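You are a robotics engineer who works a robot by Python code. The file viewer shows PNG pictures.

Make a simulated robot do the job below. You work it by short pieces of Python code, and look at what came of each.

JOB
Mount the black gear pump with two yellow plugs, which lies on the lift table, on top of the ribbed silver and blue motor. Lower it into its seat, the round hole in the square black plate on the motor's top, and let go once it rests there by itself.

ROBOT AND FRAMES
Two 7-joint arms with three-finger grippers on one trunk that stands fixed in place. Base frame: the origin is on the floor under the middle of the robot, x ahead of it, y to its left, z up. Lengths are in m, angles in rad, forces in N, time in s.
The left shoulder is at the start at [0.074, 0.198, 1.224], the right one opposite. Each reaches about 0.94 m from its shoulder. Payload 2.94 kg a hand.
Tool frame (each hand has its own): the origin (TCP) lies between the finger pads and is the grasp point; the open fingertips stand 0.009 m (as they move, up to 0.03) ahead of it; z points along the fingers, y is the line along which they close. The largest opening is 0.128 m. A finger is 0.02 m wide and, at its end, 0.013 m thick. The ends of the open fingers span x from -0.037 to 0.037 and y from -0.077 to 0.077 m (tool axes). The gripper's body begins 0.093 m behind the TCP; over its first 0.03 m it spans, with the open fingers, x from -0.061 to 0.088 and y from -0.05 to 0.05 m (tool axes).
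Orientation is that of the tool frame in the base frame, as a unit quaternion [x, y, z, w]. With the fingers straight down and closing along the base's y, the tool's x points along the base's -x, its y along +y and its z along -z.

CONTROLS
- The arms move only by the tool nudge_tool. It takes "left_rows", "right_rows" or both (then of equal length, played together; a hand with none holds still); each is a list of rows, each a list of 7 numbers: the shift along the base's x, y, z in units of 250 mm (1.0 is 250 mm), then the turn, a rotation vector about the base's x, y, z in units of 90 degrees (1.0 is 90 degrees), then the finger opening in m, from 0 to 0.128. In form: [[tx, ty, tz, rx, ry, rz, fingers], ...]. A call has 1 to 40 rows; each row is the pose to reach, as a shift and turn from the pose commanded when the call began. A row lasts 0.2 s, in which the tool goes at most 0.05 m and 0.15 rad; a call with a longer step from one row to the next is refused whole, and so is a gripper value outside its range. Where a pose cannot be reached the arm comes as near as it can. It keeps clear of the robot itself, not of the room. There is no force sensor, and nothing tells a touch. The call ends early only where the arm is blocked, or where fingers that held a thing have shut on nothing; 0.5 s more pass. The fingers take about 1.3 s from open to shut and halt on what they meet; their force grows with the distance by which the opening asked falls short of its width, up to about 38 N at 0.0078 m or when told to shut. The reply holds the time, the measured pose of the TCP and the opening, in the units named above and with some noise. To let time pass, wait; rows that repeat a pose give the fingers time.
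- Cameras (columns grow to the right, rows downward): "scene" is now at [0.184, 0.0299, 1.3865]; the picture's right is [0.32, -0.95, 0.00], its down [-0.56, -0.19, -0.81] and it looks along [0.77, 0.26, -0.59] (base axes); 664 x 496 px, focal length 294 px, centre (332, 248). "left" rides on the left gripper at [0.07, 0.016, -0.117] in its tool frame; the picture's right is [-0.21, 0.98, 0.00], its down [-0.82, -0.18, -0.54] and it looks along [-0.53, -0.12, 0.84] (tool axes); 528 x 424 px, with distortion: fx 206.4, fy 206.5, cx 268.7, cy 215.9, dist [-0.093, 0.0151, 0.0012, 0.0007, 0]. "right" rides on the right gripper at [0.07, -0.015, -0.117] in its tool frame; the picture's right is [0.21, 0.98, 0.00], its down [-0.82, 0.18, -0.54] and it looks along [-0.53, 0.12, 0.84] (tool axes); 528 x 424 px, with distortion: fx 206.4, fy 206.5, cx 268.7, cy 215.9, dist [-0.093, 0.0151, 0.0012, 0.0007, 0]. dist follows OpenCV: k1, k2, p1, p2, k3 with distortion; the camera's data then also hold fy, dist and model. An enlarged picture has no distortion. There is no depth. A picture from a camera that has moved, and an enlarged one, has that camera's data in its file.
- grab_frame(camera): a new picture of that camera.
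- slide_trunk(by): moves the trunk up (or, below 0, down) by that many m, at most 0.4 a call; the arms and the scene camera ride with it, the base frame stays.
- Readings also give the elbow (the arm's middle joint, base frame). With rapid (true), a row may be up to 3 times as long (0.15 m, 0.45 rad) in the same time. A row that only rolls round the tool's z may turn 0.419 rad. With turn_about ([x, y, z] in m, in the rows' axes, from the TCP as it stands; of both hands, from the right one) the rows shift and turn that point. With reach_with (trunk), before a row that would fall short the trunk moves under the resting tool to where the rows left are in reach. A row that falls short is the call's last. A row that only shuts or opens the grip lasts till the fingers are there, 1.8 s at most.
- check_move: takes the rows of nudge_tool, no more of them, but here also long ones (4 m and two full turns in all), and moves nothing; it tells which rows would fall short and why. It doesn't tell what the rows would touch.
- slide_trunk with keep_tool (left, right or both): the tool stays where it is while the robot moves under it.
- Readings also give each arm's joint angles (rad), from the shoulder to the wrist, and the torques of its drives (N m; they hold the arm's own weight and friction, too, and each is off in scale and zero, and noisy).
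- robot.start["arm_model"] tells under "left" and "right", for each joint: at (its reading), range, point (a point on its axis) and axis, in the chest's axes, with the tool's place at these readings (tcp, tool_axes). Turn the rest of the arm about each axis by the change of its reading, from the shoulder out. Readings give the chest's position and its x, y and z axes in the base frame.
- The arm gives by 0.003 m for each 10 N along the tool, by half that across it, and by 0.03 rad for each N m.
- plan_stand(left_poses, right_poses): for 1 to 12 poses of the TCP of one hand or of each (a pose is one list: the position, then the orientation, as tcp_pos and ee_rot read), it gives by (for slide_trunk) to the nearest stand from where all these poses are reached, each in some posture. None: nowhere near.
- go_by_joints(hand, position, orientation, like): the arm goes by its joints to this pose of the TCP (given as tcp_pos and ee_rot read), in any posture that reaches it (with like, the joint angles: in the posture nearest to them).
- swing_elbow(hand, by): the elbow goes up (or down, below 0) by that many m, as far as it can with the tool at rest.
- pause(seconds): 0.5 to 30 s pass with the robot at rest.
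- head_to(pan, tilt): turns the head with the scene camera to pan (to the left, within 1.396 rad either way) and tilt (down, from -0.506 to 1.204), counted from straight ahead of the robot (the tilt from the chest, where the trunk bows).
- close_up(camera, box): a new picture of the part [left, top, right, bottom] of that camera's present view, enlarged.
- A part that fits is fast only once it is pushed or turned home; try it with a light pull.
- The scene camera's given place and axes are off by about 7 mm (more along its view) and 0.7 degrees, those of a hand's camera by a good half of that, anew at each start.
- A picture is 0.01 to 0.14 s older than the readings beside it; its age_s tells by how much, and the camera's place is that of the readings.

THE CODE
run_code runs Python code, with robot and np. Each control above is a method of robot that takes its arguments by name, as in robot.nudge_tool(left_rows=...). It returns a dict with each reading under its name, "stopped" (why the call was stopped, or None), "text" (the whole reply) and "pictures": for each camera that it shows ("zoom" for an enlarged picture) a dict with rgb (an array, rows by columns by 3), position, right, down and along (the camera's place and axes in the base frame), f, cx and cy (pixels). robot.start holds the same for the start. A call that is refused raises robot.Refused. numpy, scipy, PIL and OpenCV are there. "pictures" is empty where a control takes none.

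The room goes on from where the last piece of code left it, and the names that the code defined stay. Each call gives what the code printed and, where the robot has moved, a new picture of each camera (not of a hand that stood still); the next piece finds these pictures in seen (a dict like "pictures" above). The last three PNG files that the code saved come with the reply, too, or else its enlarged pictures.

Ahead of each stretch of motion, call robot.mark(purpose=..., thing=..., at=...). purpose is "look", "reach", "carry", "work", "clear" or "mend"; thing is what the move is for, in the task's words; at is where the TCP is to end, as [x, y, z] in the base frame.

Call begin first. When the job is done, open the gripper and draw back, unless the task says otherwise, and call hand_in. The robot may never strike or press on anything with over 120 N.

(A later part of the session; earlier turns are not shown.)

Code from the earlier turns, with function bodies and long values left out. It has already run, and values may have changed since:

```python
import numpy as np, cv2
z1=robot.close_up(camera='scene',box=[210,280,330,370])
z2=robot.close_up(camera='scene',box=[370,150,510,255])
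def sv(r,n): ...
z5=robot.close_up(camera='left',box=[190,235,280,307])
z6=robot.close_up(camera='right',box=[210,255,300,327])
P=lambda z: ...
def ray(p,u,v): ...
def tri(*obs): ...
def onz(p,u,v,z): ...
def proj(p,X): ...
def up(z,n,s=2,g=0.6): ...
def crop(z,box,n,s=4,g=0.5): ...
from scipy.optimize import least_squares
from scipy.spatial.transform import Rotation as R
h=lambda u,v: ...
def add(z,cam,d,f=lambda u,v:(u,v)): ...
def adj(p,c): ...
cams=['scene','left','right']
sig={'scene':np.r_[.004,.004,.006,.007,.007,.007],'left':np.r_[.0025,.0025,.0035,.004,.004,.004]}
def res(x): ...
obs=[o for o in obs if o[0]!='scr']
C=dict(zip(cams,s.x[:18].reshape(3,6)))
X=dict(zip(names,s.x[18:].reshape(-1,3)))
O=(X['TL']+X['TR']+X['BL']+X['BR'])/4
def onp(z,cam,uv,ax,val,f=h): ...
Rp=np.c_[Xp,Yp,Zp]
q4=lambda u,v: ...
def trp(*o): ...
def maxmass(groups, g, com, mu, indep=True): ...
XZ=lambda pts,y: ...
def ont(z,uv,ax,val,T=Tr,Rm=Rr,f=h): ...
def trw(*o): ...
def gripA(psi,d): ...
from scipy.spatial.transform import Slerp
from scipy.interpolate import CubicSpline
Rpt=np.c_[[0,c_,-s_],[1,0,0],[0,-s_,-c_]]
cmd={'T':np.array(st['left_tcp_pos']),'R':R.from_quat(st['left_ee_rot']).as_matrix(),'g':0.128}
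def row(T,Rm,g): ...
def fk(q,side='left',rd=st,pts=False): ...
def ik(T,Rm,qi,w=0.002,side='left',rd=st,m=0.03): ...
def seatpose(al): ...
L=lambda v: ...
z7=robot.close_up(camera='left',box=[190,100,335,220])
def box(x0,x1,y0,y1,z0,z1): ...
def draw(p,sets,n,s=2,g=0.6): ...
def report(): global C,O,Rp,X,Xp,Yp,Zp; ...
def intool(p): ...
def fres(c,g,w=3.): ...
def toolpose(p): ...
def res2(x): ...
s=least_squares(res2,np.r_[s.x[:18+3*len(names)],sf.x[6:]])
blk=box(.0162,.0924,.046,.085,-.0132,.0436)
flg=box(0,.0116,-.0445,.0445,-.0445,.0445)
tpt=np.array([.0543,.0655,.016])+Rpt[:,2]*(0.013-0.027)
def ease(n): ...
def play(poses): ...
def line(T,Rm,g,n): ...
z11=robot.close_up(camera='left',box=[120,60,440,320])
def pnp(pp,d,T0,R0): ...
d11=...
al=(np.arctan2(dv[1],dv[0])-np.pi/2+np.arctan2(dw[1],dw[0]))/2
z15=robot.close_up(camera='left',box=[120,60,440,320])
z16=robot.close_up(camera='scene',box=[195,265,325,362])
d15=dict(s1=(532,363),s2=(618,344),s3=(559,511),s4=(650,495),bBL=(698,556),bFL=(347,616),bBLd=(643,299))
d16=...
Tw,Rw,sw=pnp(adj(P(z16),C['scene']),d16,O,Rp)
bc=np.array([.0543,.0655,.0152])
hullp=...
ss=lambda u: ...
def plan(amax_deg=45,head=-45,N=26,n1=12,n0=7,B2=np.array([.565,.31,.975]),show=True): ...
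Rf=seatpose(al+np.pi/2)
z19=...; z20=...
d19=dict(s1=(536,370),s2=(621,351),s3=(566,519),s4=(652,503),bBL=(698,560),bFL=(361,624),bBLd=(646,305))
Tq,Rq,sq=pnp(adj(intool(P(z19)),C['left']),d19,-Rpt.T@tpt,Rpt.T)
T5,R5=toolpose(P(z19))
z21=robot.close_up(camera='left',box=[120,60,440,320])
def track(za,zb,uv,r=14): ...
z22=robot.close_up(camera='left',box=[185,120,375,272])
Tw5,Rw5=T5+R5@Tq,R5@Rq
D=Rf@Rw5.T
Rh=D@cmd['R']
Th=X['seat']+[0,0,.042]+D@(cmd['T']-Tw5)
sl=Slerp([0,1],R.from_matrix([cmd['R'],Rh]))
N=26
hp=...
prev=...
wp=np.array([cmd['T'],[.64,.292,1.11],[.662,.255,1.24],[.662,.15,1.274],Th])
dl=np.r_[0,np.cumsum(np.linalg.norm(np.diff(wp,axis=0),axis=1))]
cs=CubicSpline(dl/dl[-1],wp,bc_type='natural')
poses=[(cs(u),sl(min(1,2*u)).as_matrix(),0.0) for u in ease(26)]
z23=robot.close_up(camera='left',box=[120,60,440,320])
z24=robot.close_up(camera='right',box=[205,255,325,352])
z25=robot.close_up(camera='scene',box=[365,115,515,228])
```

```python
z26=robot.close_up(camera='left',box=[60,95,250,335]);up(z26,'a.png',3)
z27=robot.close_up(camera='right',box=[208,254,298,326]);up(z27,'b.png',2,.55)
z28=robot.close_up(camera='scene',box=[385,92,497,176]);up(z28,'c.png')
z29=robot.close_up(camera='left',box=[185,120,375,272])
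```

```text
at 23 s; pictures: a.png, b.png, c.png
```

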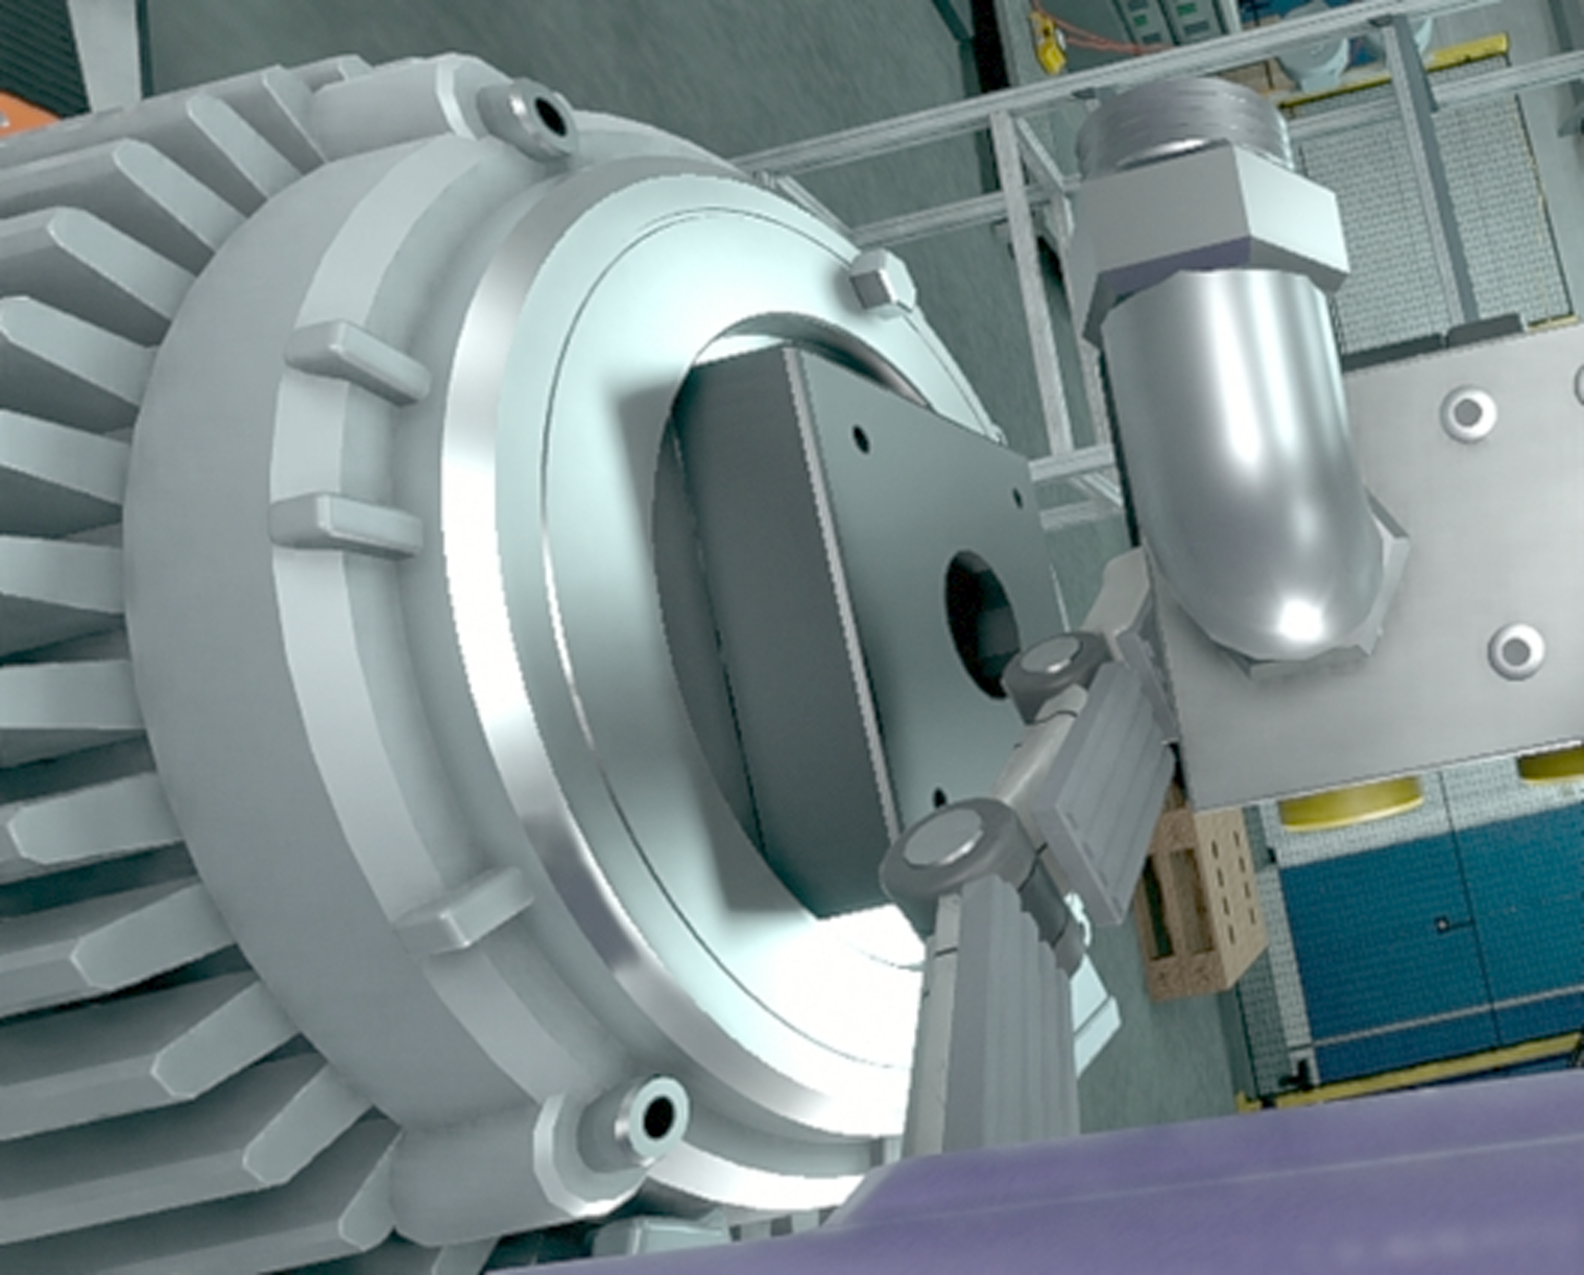

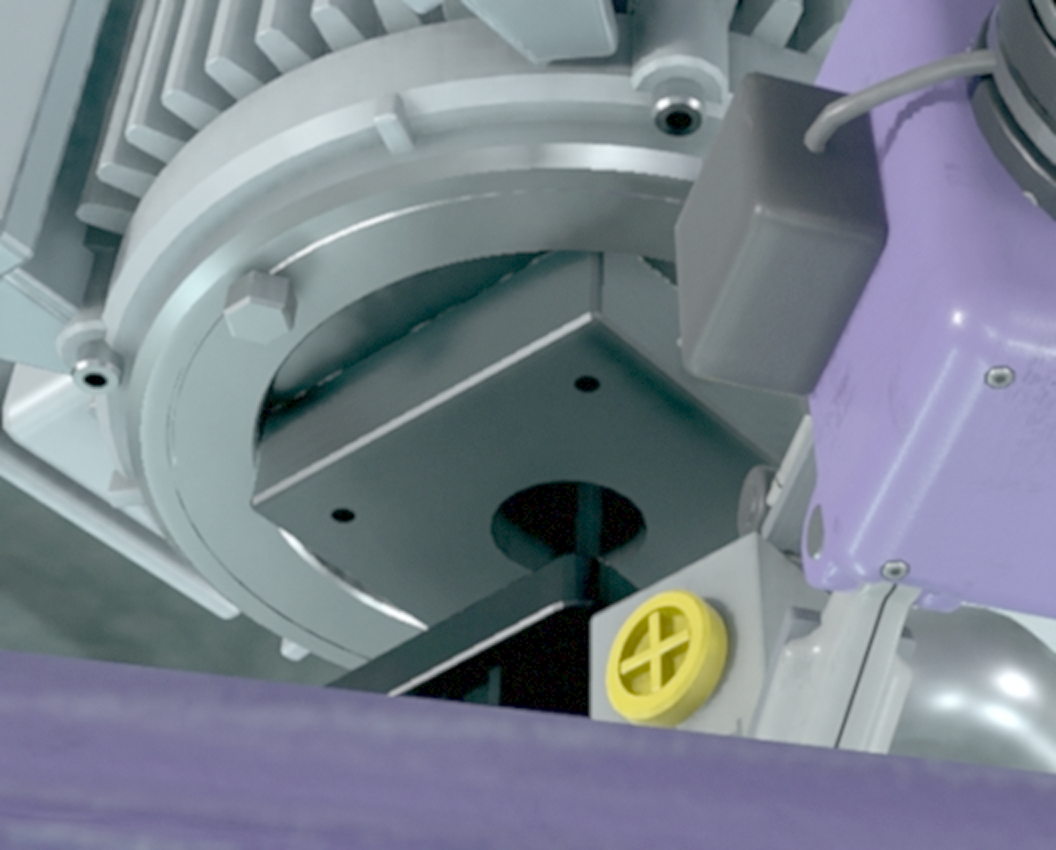

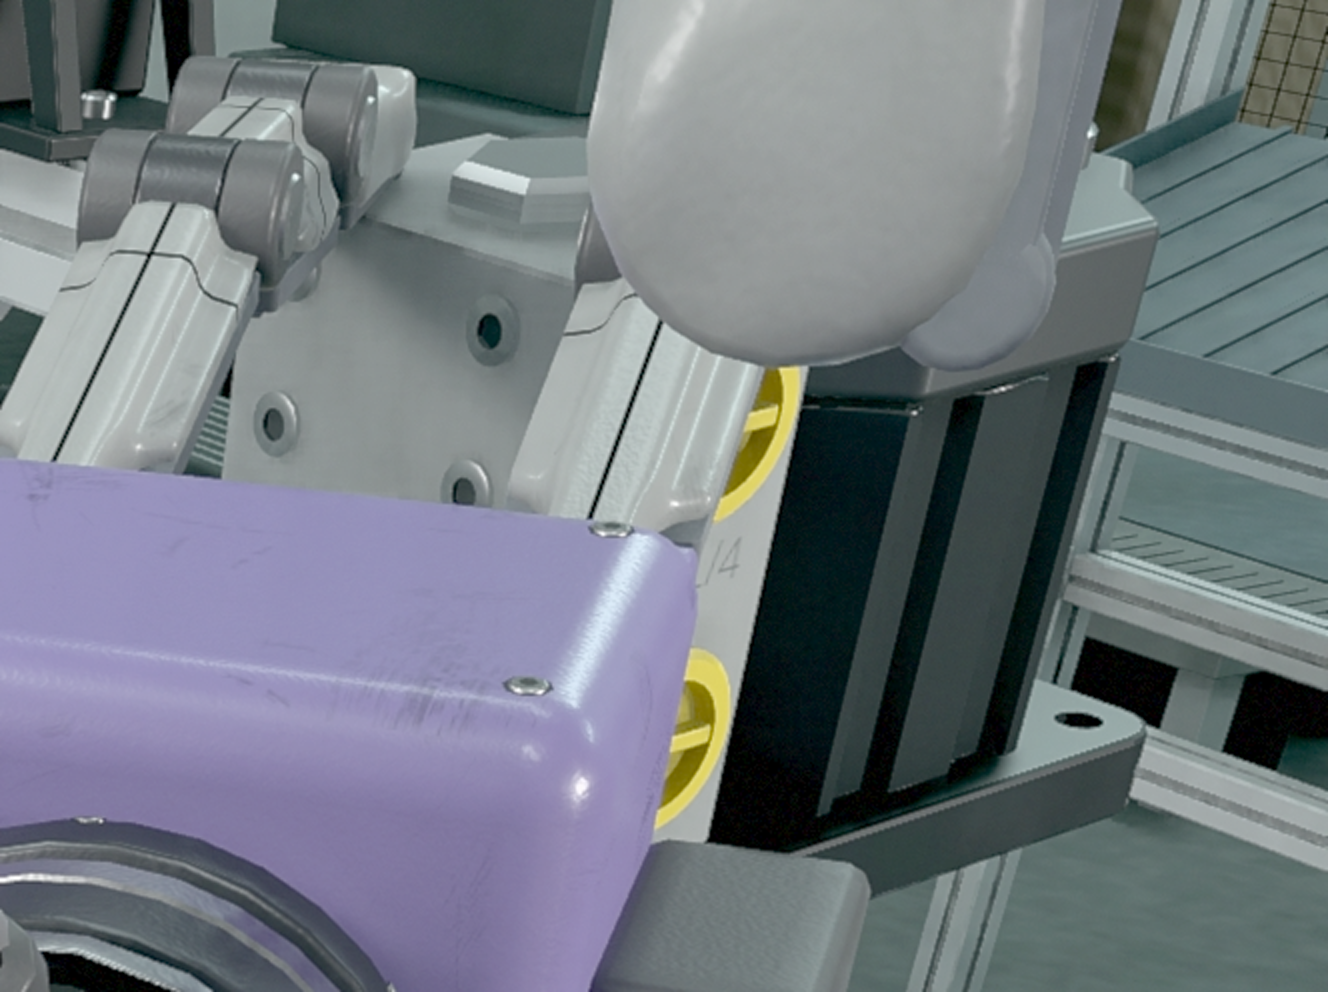

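```python
h3_=lambda u,v:((u+.5)/3-.5,(v+.5)/3-.5)
OB=[]
def ad(z,cam,t,d,f=h):
    for k,uv in d.items(): OB.append((k,cam,t,P(z),np.array(f(*uv))))
for k,c,p,uv in obs:
    if k!='sF': OB.append((k,c,1 if p is P(z7) else 0,p,np.array(uv)))
I=lambda u,v:(u,v)
ad(z2,'scene',0,dict(lugN=(268,357),lugL=(19,180),lugR=(598,268)),I);ad(z5,'left',0,dict(lugN=(195,60),lugL=(471,188),lugR=(62,247)),I);ad(z6,'right',0,dict(lugN=(327,53),lugL=(501,248),lugR=(36,182)),I)
ad(z7,'left',1,dict(s1=(561,299),s2=(658,276),s3=(586,443),s4=(688,420),bBLd=(692,232)))
ad(z11,'left',2,d11);ad(z15,'left',4,d15);ad(z16,'scene',4,d16)
d22=dict(s1=(549,273),s2=(704,239),s3=(604,546),s4=(762,514),bBLd=(747,155),bBL=(843,617),bFL=(238,731))
ad(z22,'left',5,d22);print(track(z22,z29,list(d22.values()),8))
ad(z29,'left',6,d22)
ad(z20,'scene',5,dict(TRb=(896,538),p1=(571,661),bFL=(481,753),bFR=(634,680),cBL=(714,396),cBR=(849,336),cFL=(716,448),s1=(347,471),bBRd=(474,290)))
ad(z26,'left',6,dict(h2=(861,438),h3=(1018,497),h1=(940,799),lugL=(548,116),lugN=(657,1117)),h3_)
ad(z27,'right',6,dict(h1=(587,384),h4=(343,515),lugN=(678,119),lugR=(96,379),p1=(656,658),bFL=(756,533),bFR=(590,619)))
ad(z25,'scene',6,dict(h4=(874,639),lugN=(548,966),lugR=(1165,795),TRb=(981,332)))
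ad(z28,'scene',6,dict(TRb=(1079,720),s4=(489,330),s1=(273,424),s3=(464,493),cBR=(1157,226),cFR=(1120,356),cFL=(919,408),bBRd=(488,133)))
def model(m):
    a,tf,x0,x1,y0,y1,z0,z1_,px1,px2,pz,sxa,sxb,sza,szb,sy,cf,cb,cy,cz,tx=m;ym=(y0+y1)/2
    return dict(TL=(0,a,a),TR=(0,-a,a),BL=(0,a,-a),BR=(0,-a,-a),TRb=(tf,-a,a),TLb=(tf,a,a),tip=(tx,0,0),p1=(px1,ym,pz),p2=(px2,ym,pz),bFL=(x0,y1,z1_),bFR=(x0,y0,z1_),bBL=(x1,y1,z1_),bBR=(x1,y0,z1_),bFLd=(x0,y1,z0),bBLd=(x1,y1,z0),bBRd=(x1,y0,z0),s1=(sxa,sy,sza),s2=(sxb,sy,sza),s3=(sxa,sy,szb),s4=(sxb,sy,szb),cFL=(cf,cy,cz),cFR=(cf,-cy,cz),cBL=(cb,cy,cz),cBR=(cb,-cy,cz))
pv=lambda T,Rm:np.r_[T,R.from_matrix(Rm).as_rotvec()]
T6,R6=toolpose(P(z29))
V=dict(m=np.array([.037,.0116,.0162,.0924,.046,.085,-.0132,.0436,.0356,.0747,.0487,.0656,.0845,-.0048,.0288,.0855,.067,.0816,.0194,.04,-.0205]),g=s.x[-6:],seat=np.r_[X['seat'],al+np.pi/2,.0366],
 P0=pv(O,Rp),P4=pv(Tw,Rw),P5=pv(Tw5,Rw5),P6=pv(T6+R6@Tq,R6@Rq),t1=X['t1'],t2=X['t2'],lugN=X['seat']+[-.114,0,-.022],lugL=X['seat']+[0,.114,-.022],lugR=X['seat']+[0,-.114,-.022],**C)
def cam_of(V,c,t,p): return adj(p,V[c]+V[c+str(t)])
def solve():
    global V
    for k,c,t,p,uv in OB: V.setdefault(c+str(t),np.zeros(6))
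    keys=list(V);idx=np.cumsum([0]+[len(V[k]) for k in keys])
    un=lambda x:{k:x[idx[i]:idx[i+1]] for i,k in enumerate(keys)}
    grp={}
    for o in OB: grp.setdefault(id(o[3]),[]).append(o)
    def f(x,lab=False):
        W=un(x);Mm=model(W['m']);Rf_=seatpose(W['seat'][3]);a=W['seat'][4];S=W['seat'][:3]
        fx=dict(seat=S,h1=S+Rf_@[0,a,a],h2=S+Rf_@[0,a,-a],h3=S+Rf_@[0,-a,-a],h4=S+Rf_@[0,-a,a]);r=[];labs=[]
        for g in grp.values():
            _,c,t,p,_=g[0];pp=W['P%d'%(0 if t<3 else t)];Rm=R.from_rotvec(pp[3:]).as_matrix()
            pts=[pp[:3]+Rm@Mm[o[0]] if o[0] in Mm else fx[o[0]] if o[0] in fx else W[o[0]] for o in g]
            w=np.array([1.2 if o[0][0] in 'bc' else .6 for o in g])[:,None]
            r.append(((proj(cam_of(W,c,t,p),pts)-[o[4] for o in g])/w).ravel());labs+=[o[:3] for o in g]
        if lab: return labs,np.concatenate(r).reshape(-1,2)
        r+=[W[c]/sig[c] for c in cams]+[fres(W['left'],W['g'])]+[W[k]/np.r_[[.0006]*3,[.001]*3] for k in keys if k[-1].isdigit() and k.rstrip('0123456789') in cams]
        return np.concatenate(r)
    so_=least_squares(f,np.concatenate([V[k] for k in keys]),x_scale=0.001,max_nfev=15);V=un(so_.x)
    labs,e=f(so_.x,True);print('rms',np.sqrt(np.mean(e**2)),[(l,np.round(x,1)) for l,x in zip(labs,e) if abs(x).max()>2.2])
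def rel(t):
    Rf_=seatpose(V['seat'][3]);pp=V['P%d'%t];Rm=R.from_rotvec(pp[3:]).as_matrix()
    print(t,'offset mm',1000*(pp[:3]-V['seat'][:3]),'rot deg',np.degrees(R.from_matrix(Rm@Rf_.T).as_rotvec()));return pp[:3],Rm
solve();print(V['seat'],V['m'],{c:V[c] for c in cams});Tw6,Rw6=rel(6)
print(T6-cmd['T'],np.degrees(R.from_matrix(R6@cmd['R'].T).as_rotvec()))
```

```text
[[ -0.1932  -0.1463]
 [  0.0936   0.0716]
 [ -0.4871   0.0637]
 [ -0.8937   0.4452]
 [  0.1891  -0.8396]
 [  0.0035  -0.3428]
 [ 21.4613 158.9562]]
rms 0.6935062663169026 []
[0.735  0.0122 1.16   0.891  0.0369] [ 0.037   0.0125  0.0163  0.0926  0.0461  0.0855 -0.0137  0.0437  0.036
  0.0749  0.0489  0.066   0.0851 -0.0042  0.0299  0.0869  0.0667  0.082
  0.0194  0.0404 -0.021 ] {'scene': array([-0.0015, -0.0013, -0.0021,  0.0032,  0.0014, -0.0075]), 'left': array([-0.0041,  0.0015, -0.0025,  0.0036, -0.0032,  0.0006]), 'right': array([ 0.0017, -0.0017, -0.0065, -0.0031,  0.0046,  0.004 ])}
6 offset mm [-2.2722 -2.4874 52.4788] rot deg [-1.0923 -3.4433 -1.9412]
[-0.0006  0.001   0.0015] [ 0.0854  0.4711 -0.4323]
at 23 s; pictures: none, as the robot has not moved
```

```python
def target(Tw_,Rw_,dz):
    D=seatpose(V['seat'][3])@Rw_.T;return V['seat'][:3]+[0,0,dz]+D@(cmd['T']-Tw_),D@cmd['R']
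Tn,Rn=target(Tw6,Rw6,.012);print(Tn)
robot.mark(purpose='carry',thing='black gear pump with two yellow plugs',at=L(Tn-[0,0,.012]))
r7=play(line(Tn,Rn,0.0,8))
z30=robot.close_up(camera='left',box=[85,85,265,335]);up(z30,'a.png',3)
z31=robot.close_up(camera='right',box=[208,254,298,326]);up(z31,'b.png',2,.55)
z32=robot.close_up(camera='scene',box=[375,120,525,233]);up(z32,'c.png')
z33=robot.close_up(camera='left',box=[185,120,375,272]);print(track(z29,z33,list(d22.values())[:4],8))
```

```text
[0.6581 0.0443 1.2251]
None {'time': 24.6, 'left_tcp_pos': [0.6568, 0.0451, 1.2251], 'left_ee_rot': [0.51, 0.471, 0.488, 0.53], 'left_opening': 0.0766, 'left_joint angles': [1.566, 1.018, -1.03, 2.276, -0.127, -1.494, -0.115], 'left_joint torques': [33.67, 10.08, 21.91, 2.74, -7.16, 1.05, 0.16], 'left_elbow': [0.391, 0.3981, 1.1795], "left joints allow a turn about the tool's z of": [0.175, -4.014]}
[[-0.033  -0.0279]
 [-0.0066 -0.0767]
 [-0.0515 -0.0002]
 [ 3.6275  0.479 ]]
at 25 s; pictures: scene, left, a.png, b.png, c.png
```

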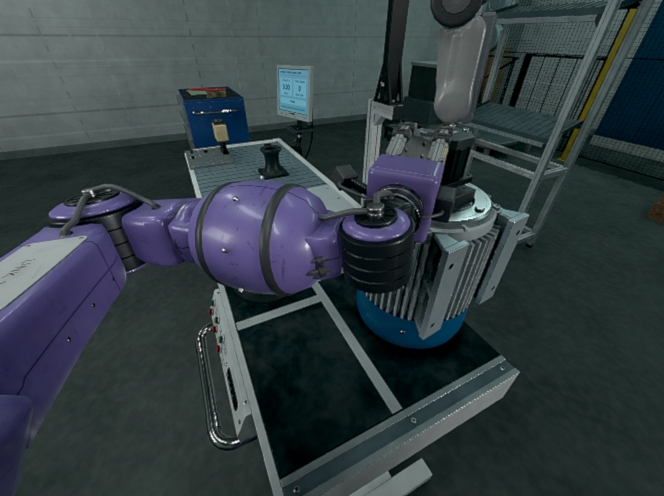

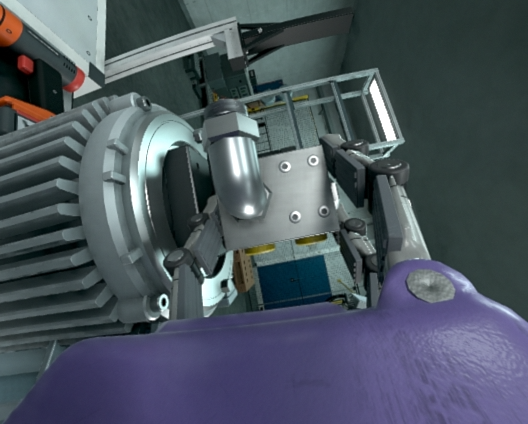

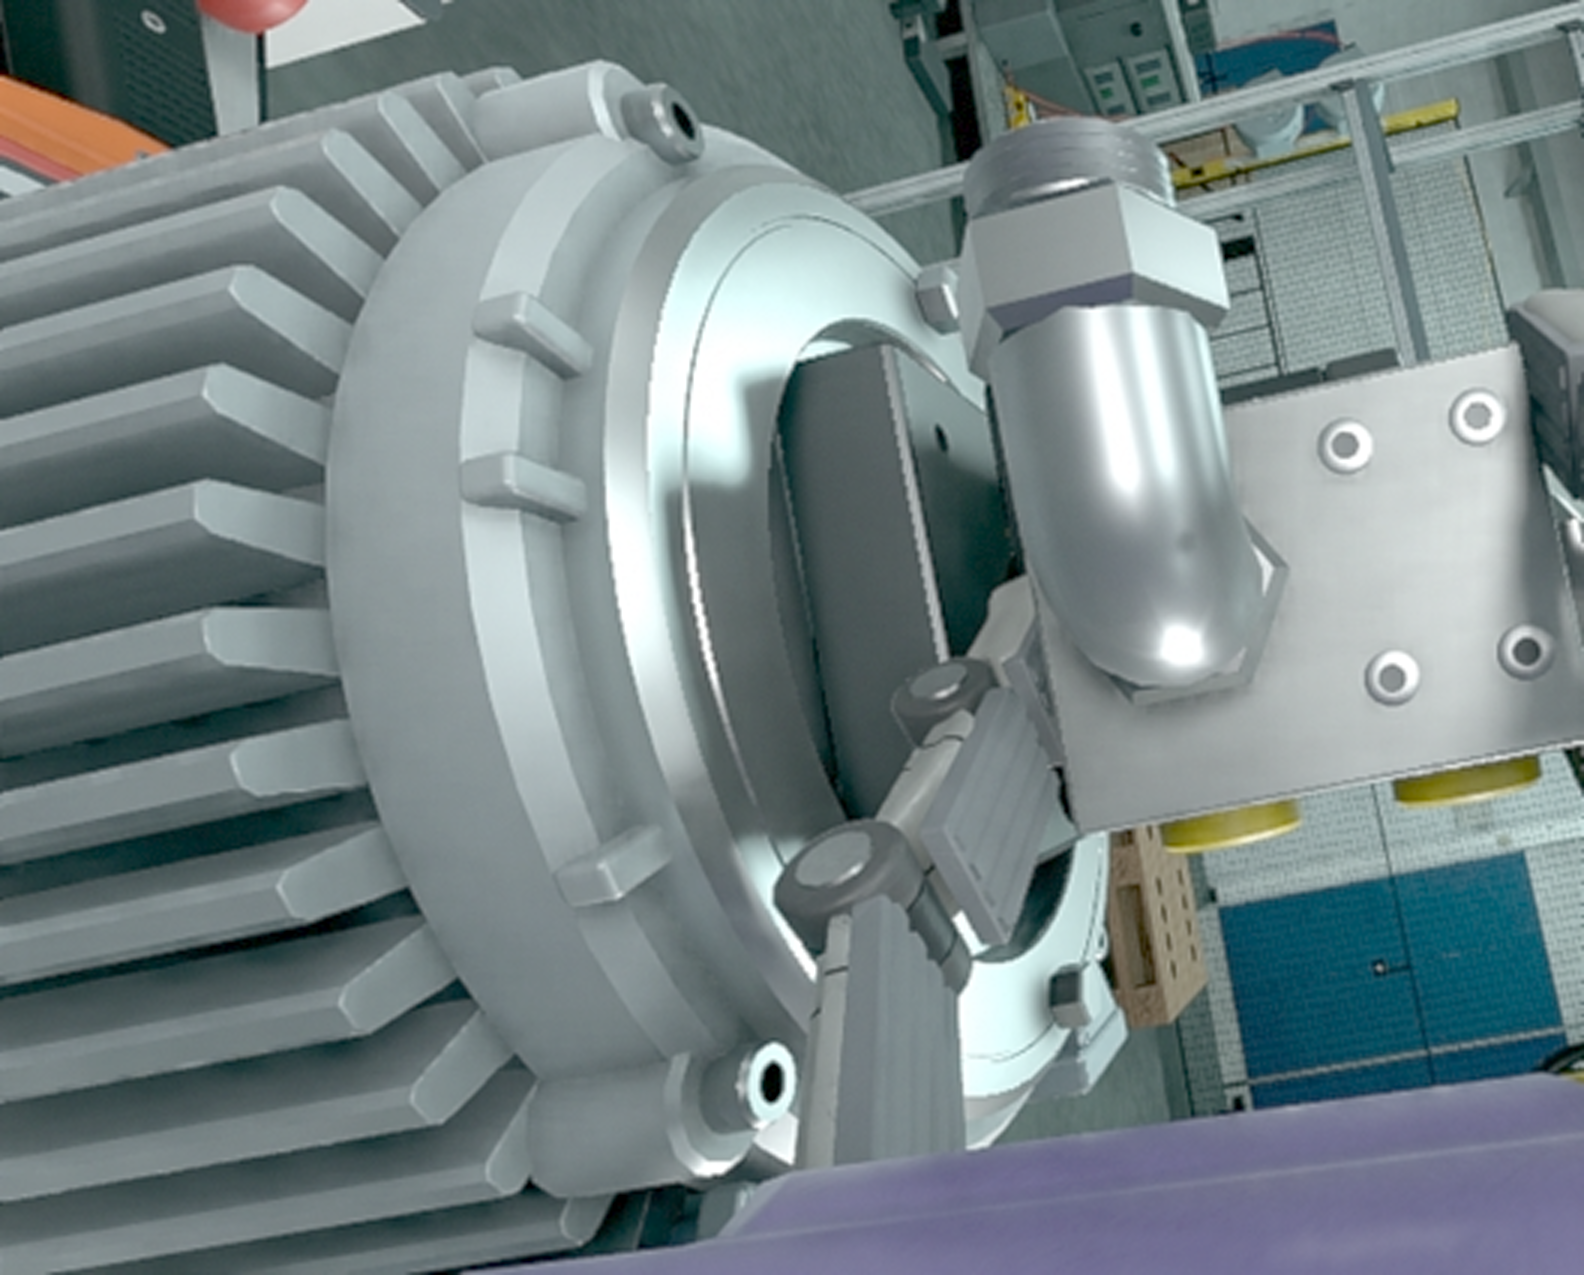

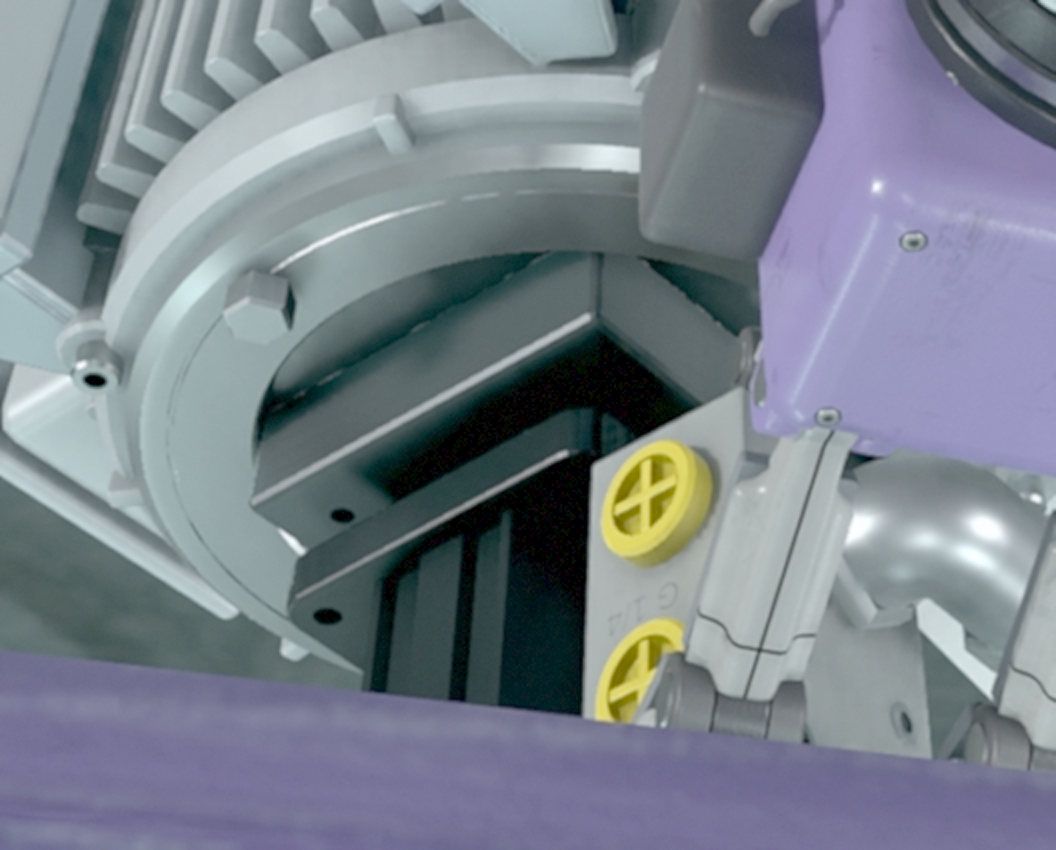

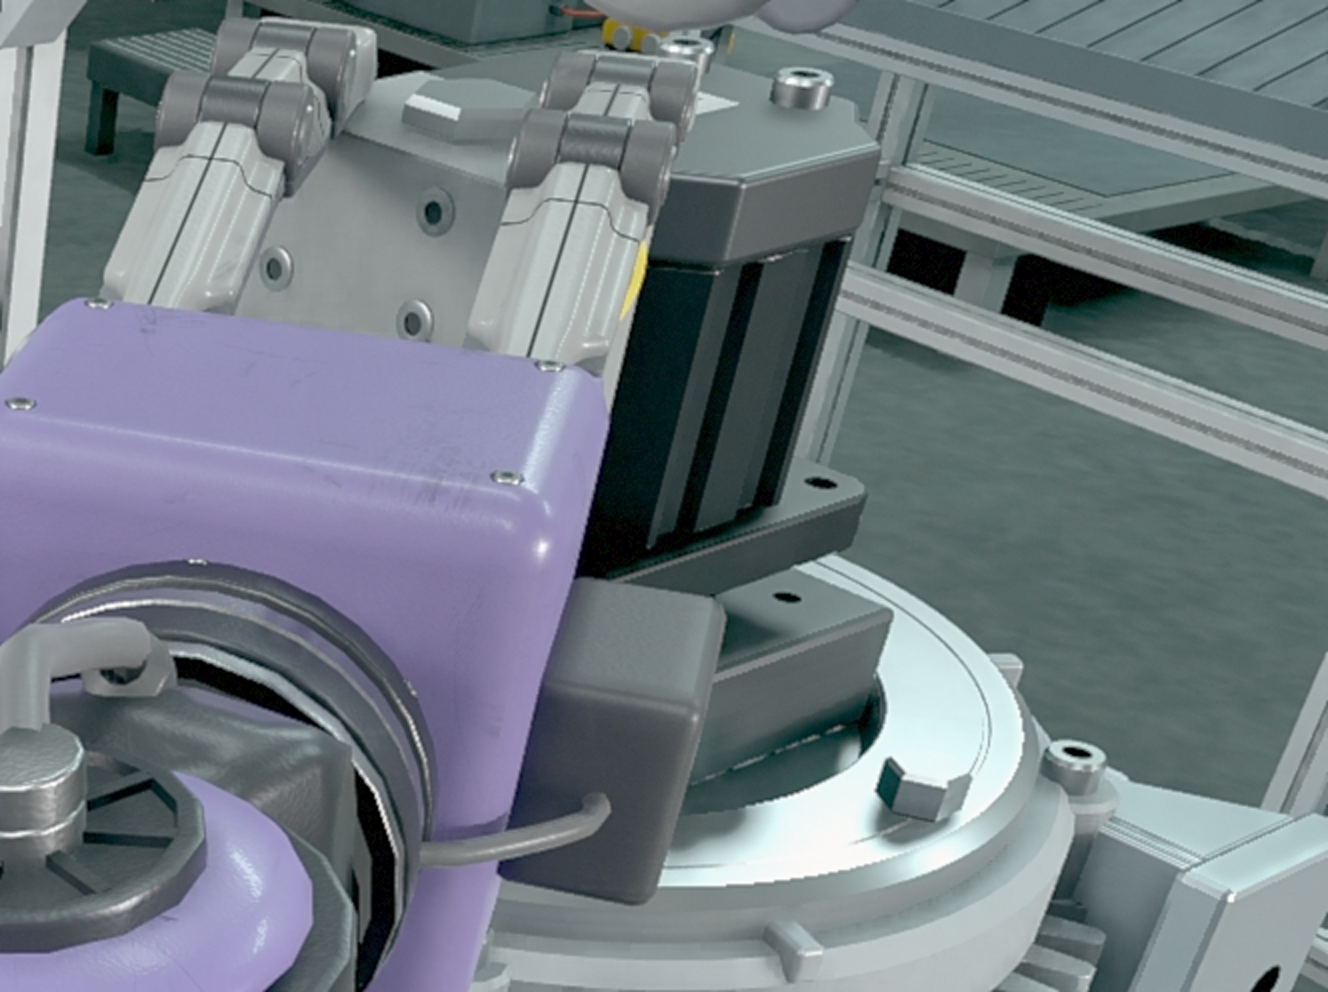

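```python
def dark(z,uv,f=h,r=8):
    g=cv2.cvtColor(P(z)['rgb'],cv2.COLOR_RGB2GRAY).astype(float);u,v=f(*uv);u0,v0=int(round(u)),int(round(v))
    w=cv2.resize(g[v0-r:v0+r+1,u0-r:u0+r+1],None,fx=8,fy=8,interpolation=cv2.INTER_CUBIC);c=(8*r+4,8*r+4)
    th=(w[c]+np.percentile(w,60))/2;n,lab,stt,cen=cv2.connectedComponentsWithStats((w<th).astype(np.uint8));x=(cen[lab[c]]+.5)/8-.5+[u0-r,v0-r]
    return np.round(x-[u,v],2)
d30=dict(h2=(940,437),lugL=(681,121),lugN=(772,1081))
d31=dict(h4=(342,515),lugR=(95,379),TRb=(327,616),p1=(646,499),bFL=(741,389),bFR=(591,465),s3=(904,722))
d32=dict(h4=(787,597),TRb=(821,483),lugR=(1076,751),s4=(432,212),s1=(273,270),s3=(413,323),cBR=(879,145),cBL=(740,183),cFL=(722,270),cFR=(852,236))
print([dark(z30,d30[k],h3_) for k in d30],[dark(z31,d31[k]) for k in('h4','TRb')],[dark(z32,d32[k],r=10) for k in('h4','TRb')])
T7,R7=toolpose(P(z33));D=R7@R6.T;V['P7']=pv(T7+D@(Tw6-T6),D@Rw6);rel(7)
pp=V['P7'];print(2*proj(adj(P(z31),V['right']),[pp[:3]+R.from_rotvec(pp[3:]).apply(model(V['m'])[k]) for k in('s1','s3')]))
d31['s1']=d31.pop('s3')
ad(z30,'left',7,d30,h3_);ad(z33,'left',7,d22);ad(z31,'right',7,{k:v for k,v in d31.items() if k!='s1'});ad(z32,'scene',7,d32)
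solve();print(V['seat']);rel(6);Tw7,Rw7=rel(7)
print(T7-cmd['T'],np.degrees(R.from_matrix(R7@cmd['R'].T).as_rotvec()))
O=V['P0'][:3];Rp=R.from_rotvec(V['P0'][3:]).as_matrix();C={c:V[c]+V[c+'0'] for c in cams}
for xx in(-.003,-.004,-.005,-.006): print(xx,[round(np.linalg.norm(onp(z1,'scene',uv,0,xx)[1:]),4) for uv in [(719,680),(904,645),(790,738),(745,725),(885,692)]])
print('hole',[np.linalg.norm(onz(adj(P(z5),C['left']),*uv,V['seat'][2])-V['seat'][:3]) for uv in [(220,250),(292,252),(256,228),(256,275)]])
```

```text
[array([-1.8 ,  4.25]), array([ 0.61, -0.17]), array([-0.03,  0.4 ])] [array([0.11, 0.22]), array([0.12, 0.06])] [array([-0.11,  0.08]), array([-0.18, -0.15])]
7 offset mm [-0.8188 -0.5927 11.6554] rot deg [ 0.0597 -0.4086  0.1537]
[[905.0692 714.7565]
 [796.2207 633.0982]]
rms 0.6935532735618308 [(('lugL', 'left', 0), array([-2.3,  0.7]))]
[0.7354 0.0118 1.1596 0.8902 0.037 ]
6 offset mm [-2.4622 -2.5472 52.6747] rot deg [-1.0965 -3.5179 -1.9001]
7 offset mm [-0.2746 -0.2067 12.6291] rot deg [-0.0217 -0.3684  0.2928]
[-0.0018  0.0001  0.0006] [ 0.104   0.0732 -0.2729]
-0.003 [np.float64(0.0183), np.float64(0.0181), np.float64(0.0196), np.float64(0.0182), np.float64(0.0192)]
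-0.004 [np.float64(0.0187), np.float64(0.0178), np.float64(0.0185), np.float64(0.0177), np.float64(0.0182)]
-0.005 [np.float64(0.0191), np.float64(0.0176), np.float64(0.0175), np.float64(0.0171), np.float64(0.0173)]
-0.006 [np.float64(0.0195), np.float64(0.0174), np.float64(0.0164), np.float64(0.0167), np.float64(0.0164)]
hole [np.float64(0.01887198044198452), np.float64(0.018814261633419514), np.float64(0.01809001931987481), np.float64(0.01849835125706539)]
at 25 s; pictures: none, as the robot has not moved
```

```python
Tn,Rn=target(Tw7,Rw7,-.0012);print(Tn)
robot.mark(purpose='carry',thing='black gear pump with two yellow plugs',at=L(Tn))
r8=play(line(Tn,Rn,0.0,7))
z34=robot.close_up(camera='left',box=[85,85,265,335]);up(z34,'a.png',3)
z35=robot.close_up(camera='right',box=[208,254,298,326]);up(z35,'b.png',2,.55)
z36=robot.close_up(camera='scene',box=[375,120,525,233]);up(z36,'c.png')
z37=robot.close_up(camera='left',box=[185,120,375,272]);print(track(z33,z37,list(d22.values())[:4],8))
```

```text
[0.6589 0.0449 1.2118]
None {'time': 26.3, 'left_tcp_pos': [0.6585, 0.0466, 1.2155], 'left_ee_rot': [0.506, 0.468, 0.491, 0.533], 'left_opening': 0.0766, 'left_joint angles': [1.539, 1.014, -1.044, 2.271, -0.175, -1.484, -0.101], 'left_joint torques': [28.44, 8.48, 17.61, 2.71, -5.06, 0.69, 0.18], 'left_elbow': [0.3873, 0.4004, 1.1725], "left joints allow a turn about the tool's z of": [0.175, -4.014]}
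[[ 0.2097  0.0302]
 [ 0.1048 -0.1425]
 [ 0.2673 -0.1061]
 [-0.7937 -0.5089]]
at 26 s; pictures: scene, left, a.png, b.png, c.png
```

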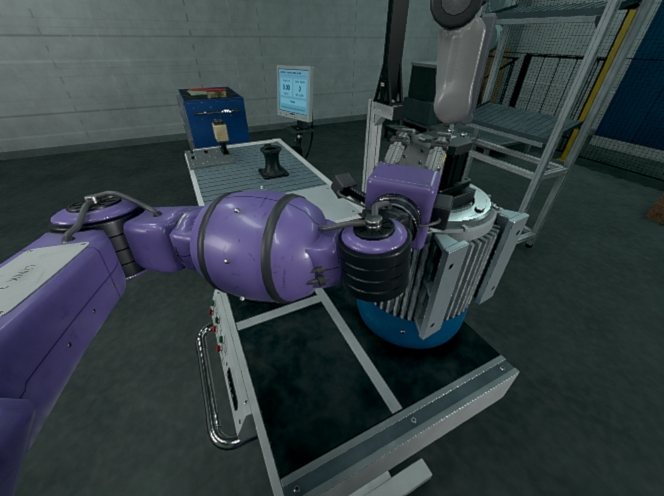

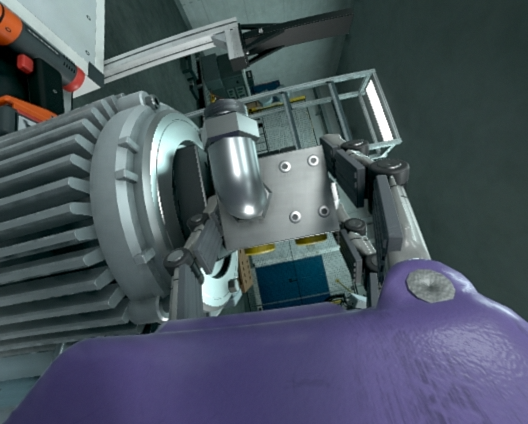

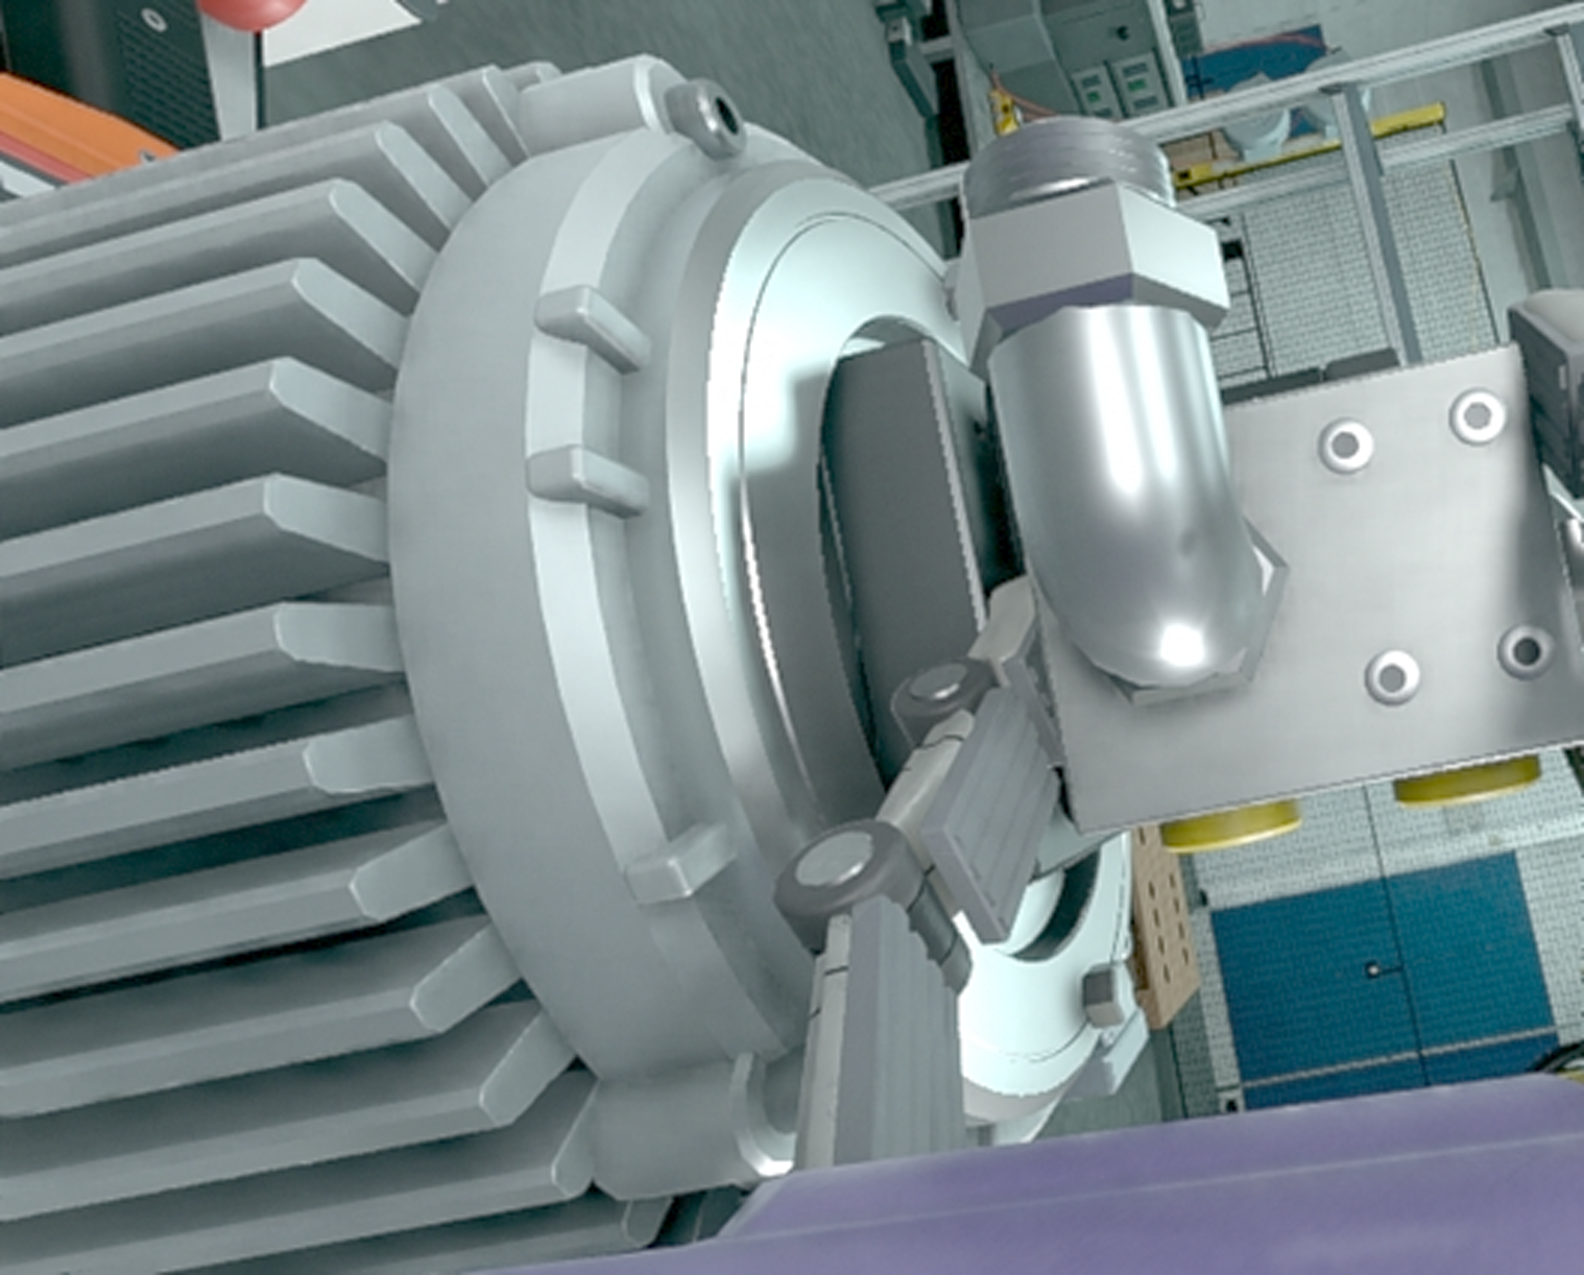

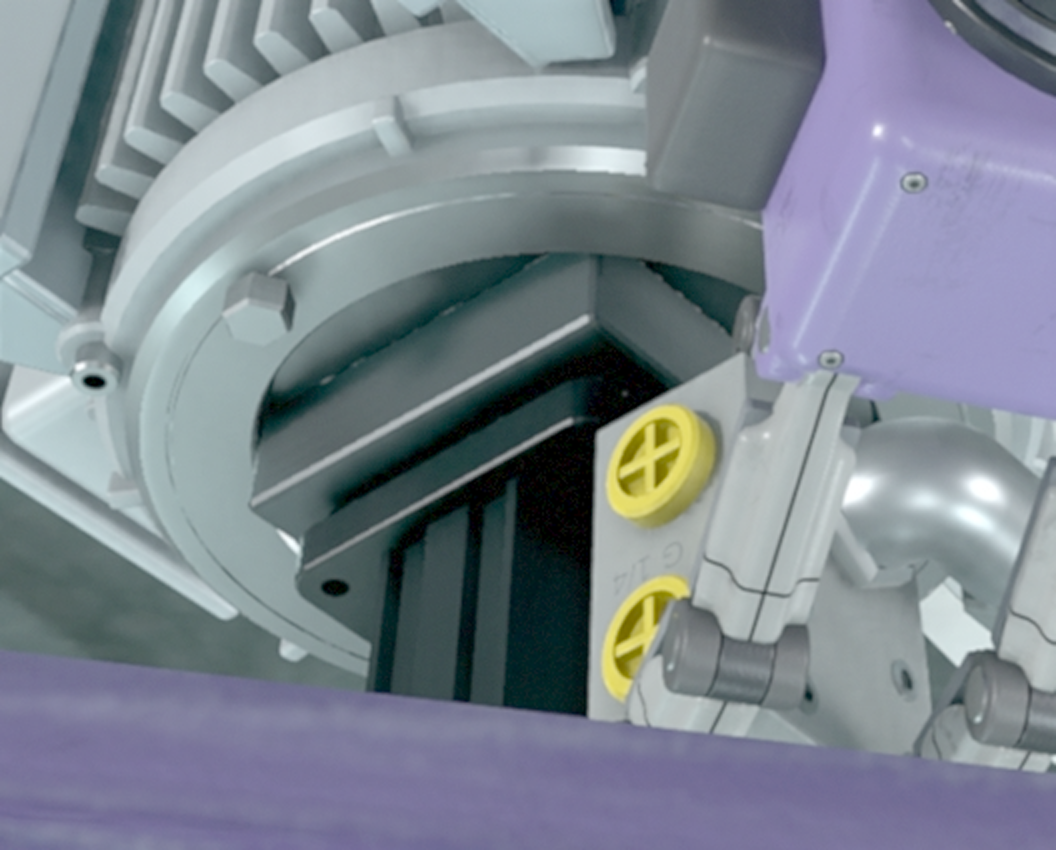

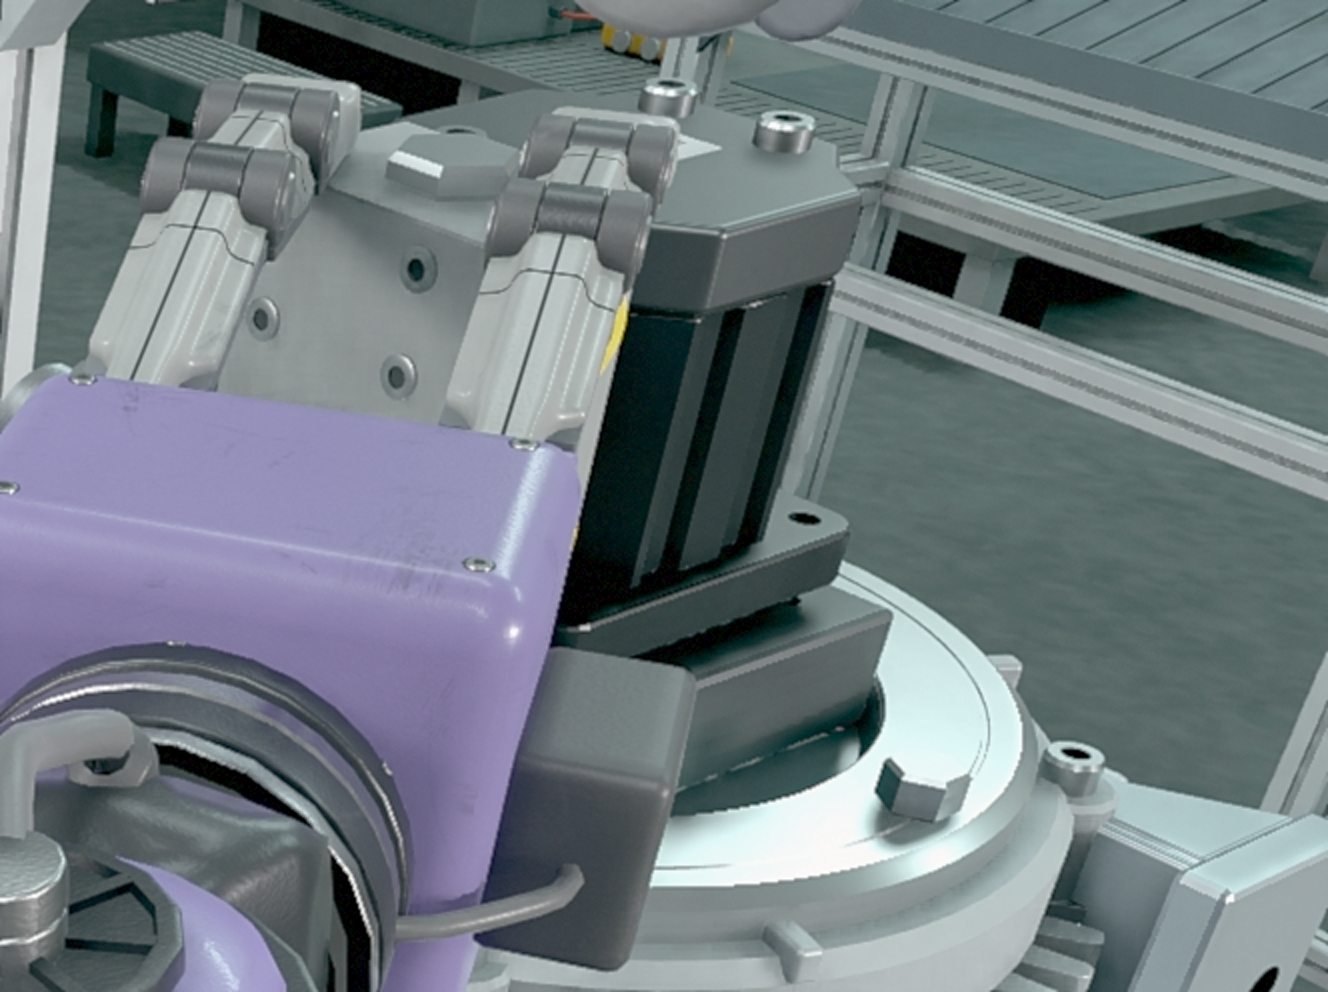

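```python
d34=dict(lugL=(724,116))
d35=dict(lugR=(94,381),TRb=(334,587),p1=(652,459),bFL=(744,353),bFR=(596,433),s1=(905,681))
d36=dict(TRb=(804,518),lugR=(1076,752),s4=(416,269),s1=(261,318),s3=(396,378),cBR=(861,192),cBL=(721,234),cFL=(703,319),cFR=(834,281))
print([dark(z35,d35[k]) for k in('lugR','TRb')],[dark(z31,d31[k]) for k in('lugR','TRb')],[dark(z36,d36[k],r=10) for k in('lugR','TRb')],[dark(z32,d32[k],r=10) for k in('lugR','TRb')])
sh=track(z31,z35,[(95,379),(258,310),(395,125),(160,110)]);print(sh)
sh2=track(z32,z36,[(1076,751),(925,790),(890,612),(795,950)]);print(sh2)
d35['h4']=tuple(np.array(d31['h4'])+np.median(sh,0));d36['h4']=tuple(np.array(d32['h4'])+np.median(sh2,0))
T8,R8=toolpose(P(z37));D=R8@R7.T;V['P8']=pv(T8+D@(Tw7-T7),D@Rw7);rel(8)
ad(z34,'left',8,d34,h3_);ad(z37,'left',8,d22);ad(z35,'right',8,d35);ad(z36,'scene',8,d36)
solve();print(V['seat']);rel(7);Tw8,Rw8=rel(8)
print(T8-cmd['T'],np.degrees(R.from_matrix(R8@cmd['R'].T).as_rotvec()))
```

```text
[array([-0.06,  0.16]), array([0.38, 0.19])] [array([-0.23,  0.51]), array([0.12, 0.06])] [array([-0.18,  0.64]), array([0.18, 0.15])] [array([0.35, 0.53]), array([-0.18, -0.15])]
[[-0.4784  1.1394]
 [-0.4001  0.96  ]
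 [-0.6436  2.4743]
 [-0.643   1.626 ]]
[[-1.1456  1.0693]
 [-0.9213  0.9536]
 [-0.6536  1.4824]
 [-0.3225  0.5098]]
8 offset mm [1.8699 1.0427 4.6935] rot deg [-0.1873 -1.1018  0.3624]
rms 0.6810051933268793 [(('seat', 'scene', 0), array([-2.2,  1.3])), (('lugL', 'left', 0), array([-2.3,  0.7]))]
[0.7355 0.0117 1.1596 0.8898 0.037 ]
7 offset mm [-0.343  -0.2047 12.774 ] rot deg [-0.0392 -0.3918  0.2698]
8 offset mm [1.3433 0.7813 4.3994] rot deg [-0.0696 -1.3678  0.0616]
[-0.0012  0.0009  0.0049] [-0.0822 -1.0291  0.0897]
at 26 s; pictures: none, as the robot has not moved
```

```python
Tn=cmd['T']+[-.0018,-.0011,0]
robot.mark(purpose='carry',thing='black gear pump with two yellow plugs',at=L(Tn))
r9=play(line(Tn,cmd['R'],0.0,4))
def shots():
    a=robot.close_up(camera='left',box=[85,85,265,335]);up(a,'a.png',3)
    b=robot.close_up(camera='right',box=[208,254,298,326]);up(b,'b.png',2,.55)
    c=robot.close_up(camera='scene',box=[375,120,525,233]);up(c,'c.png')
    d=robot.close_up(camera='left',box=[185,120,375,272]);print(track(z37,d,list(d22.values())[:4],8))
    T,Rm=toolpose(P(d));print(T-cmd['T'],np.degrees(R.from_matrix(Rm@cmd['R'].T).as_rotvec()))
    return a,b,c,d,T,Rm
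z38,z39,z40,z41,T9,R9=shots()
D=R9@R8.T;V['P9']=pv(T9+D@(Tw8-T8),D@Rw8);rel(9)
```

```text
None {'time': 27.3, 'left_tcp_pos': [0.6577, 0.0459, 1.2154], 'left_ee_rot': [0.503, 0.466, 0.494, 0.534], 'left_opening': 0.0766, 'left_joint angles': [1.536, 1.011, -1.047, 2.271, -0.19, -1.487, -0.099], 'left_joint torques': [27.57, 7.36, 16.7, 3.41, -4.52, 0.84, 0.13], 'left_elbow': [0.388, 0.3974, 1.1708], "left joints allow a turn about the tool's z of": [0.175, -4.014]}
[[ 0.0856 -0.0125]
 [ 0.1359 -0.0248]
 [ 0.027  -0.0068]
 [-0.3073  0.176 ]]
[-0.0019  0.0015  0.0039] [-0.1465 -1.4552  0.1509]
9 offset mm [-0.781   0.3155  4.0474] rot deg [-0.1336 -1.7939  0.123 ]
at 27 s; pictures: scene, a.png, b.png, c.png
```

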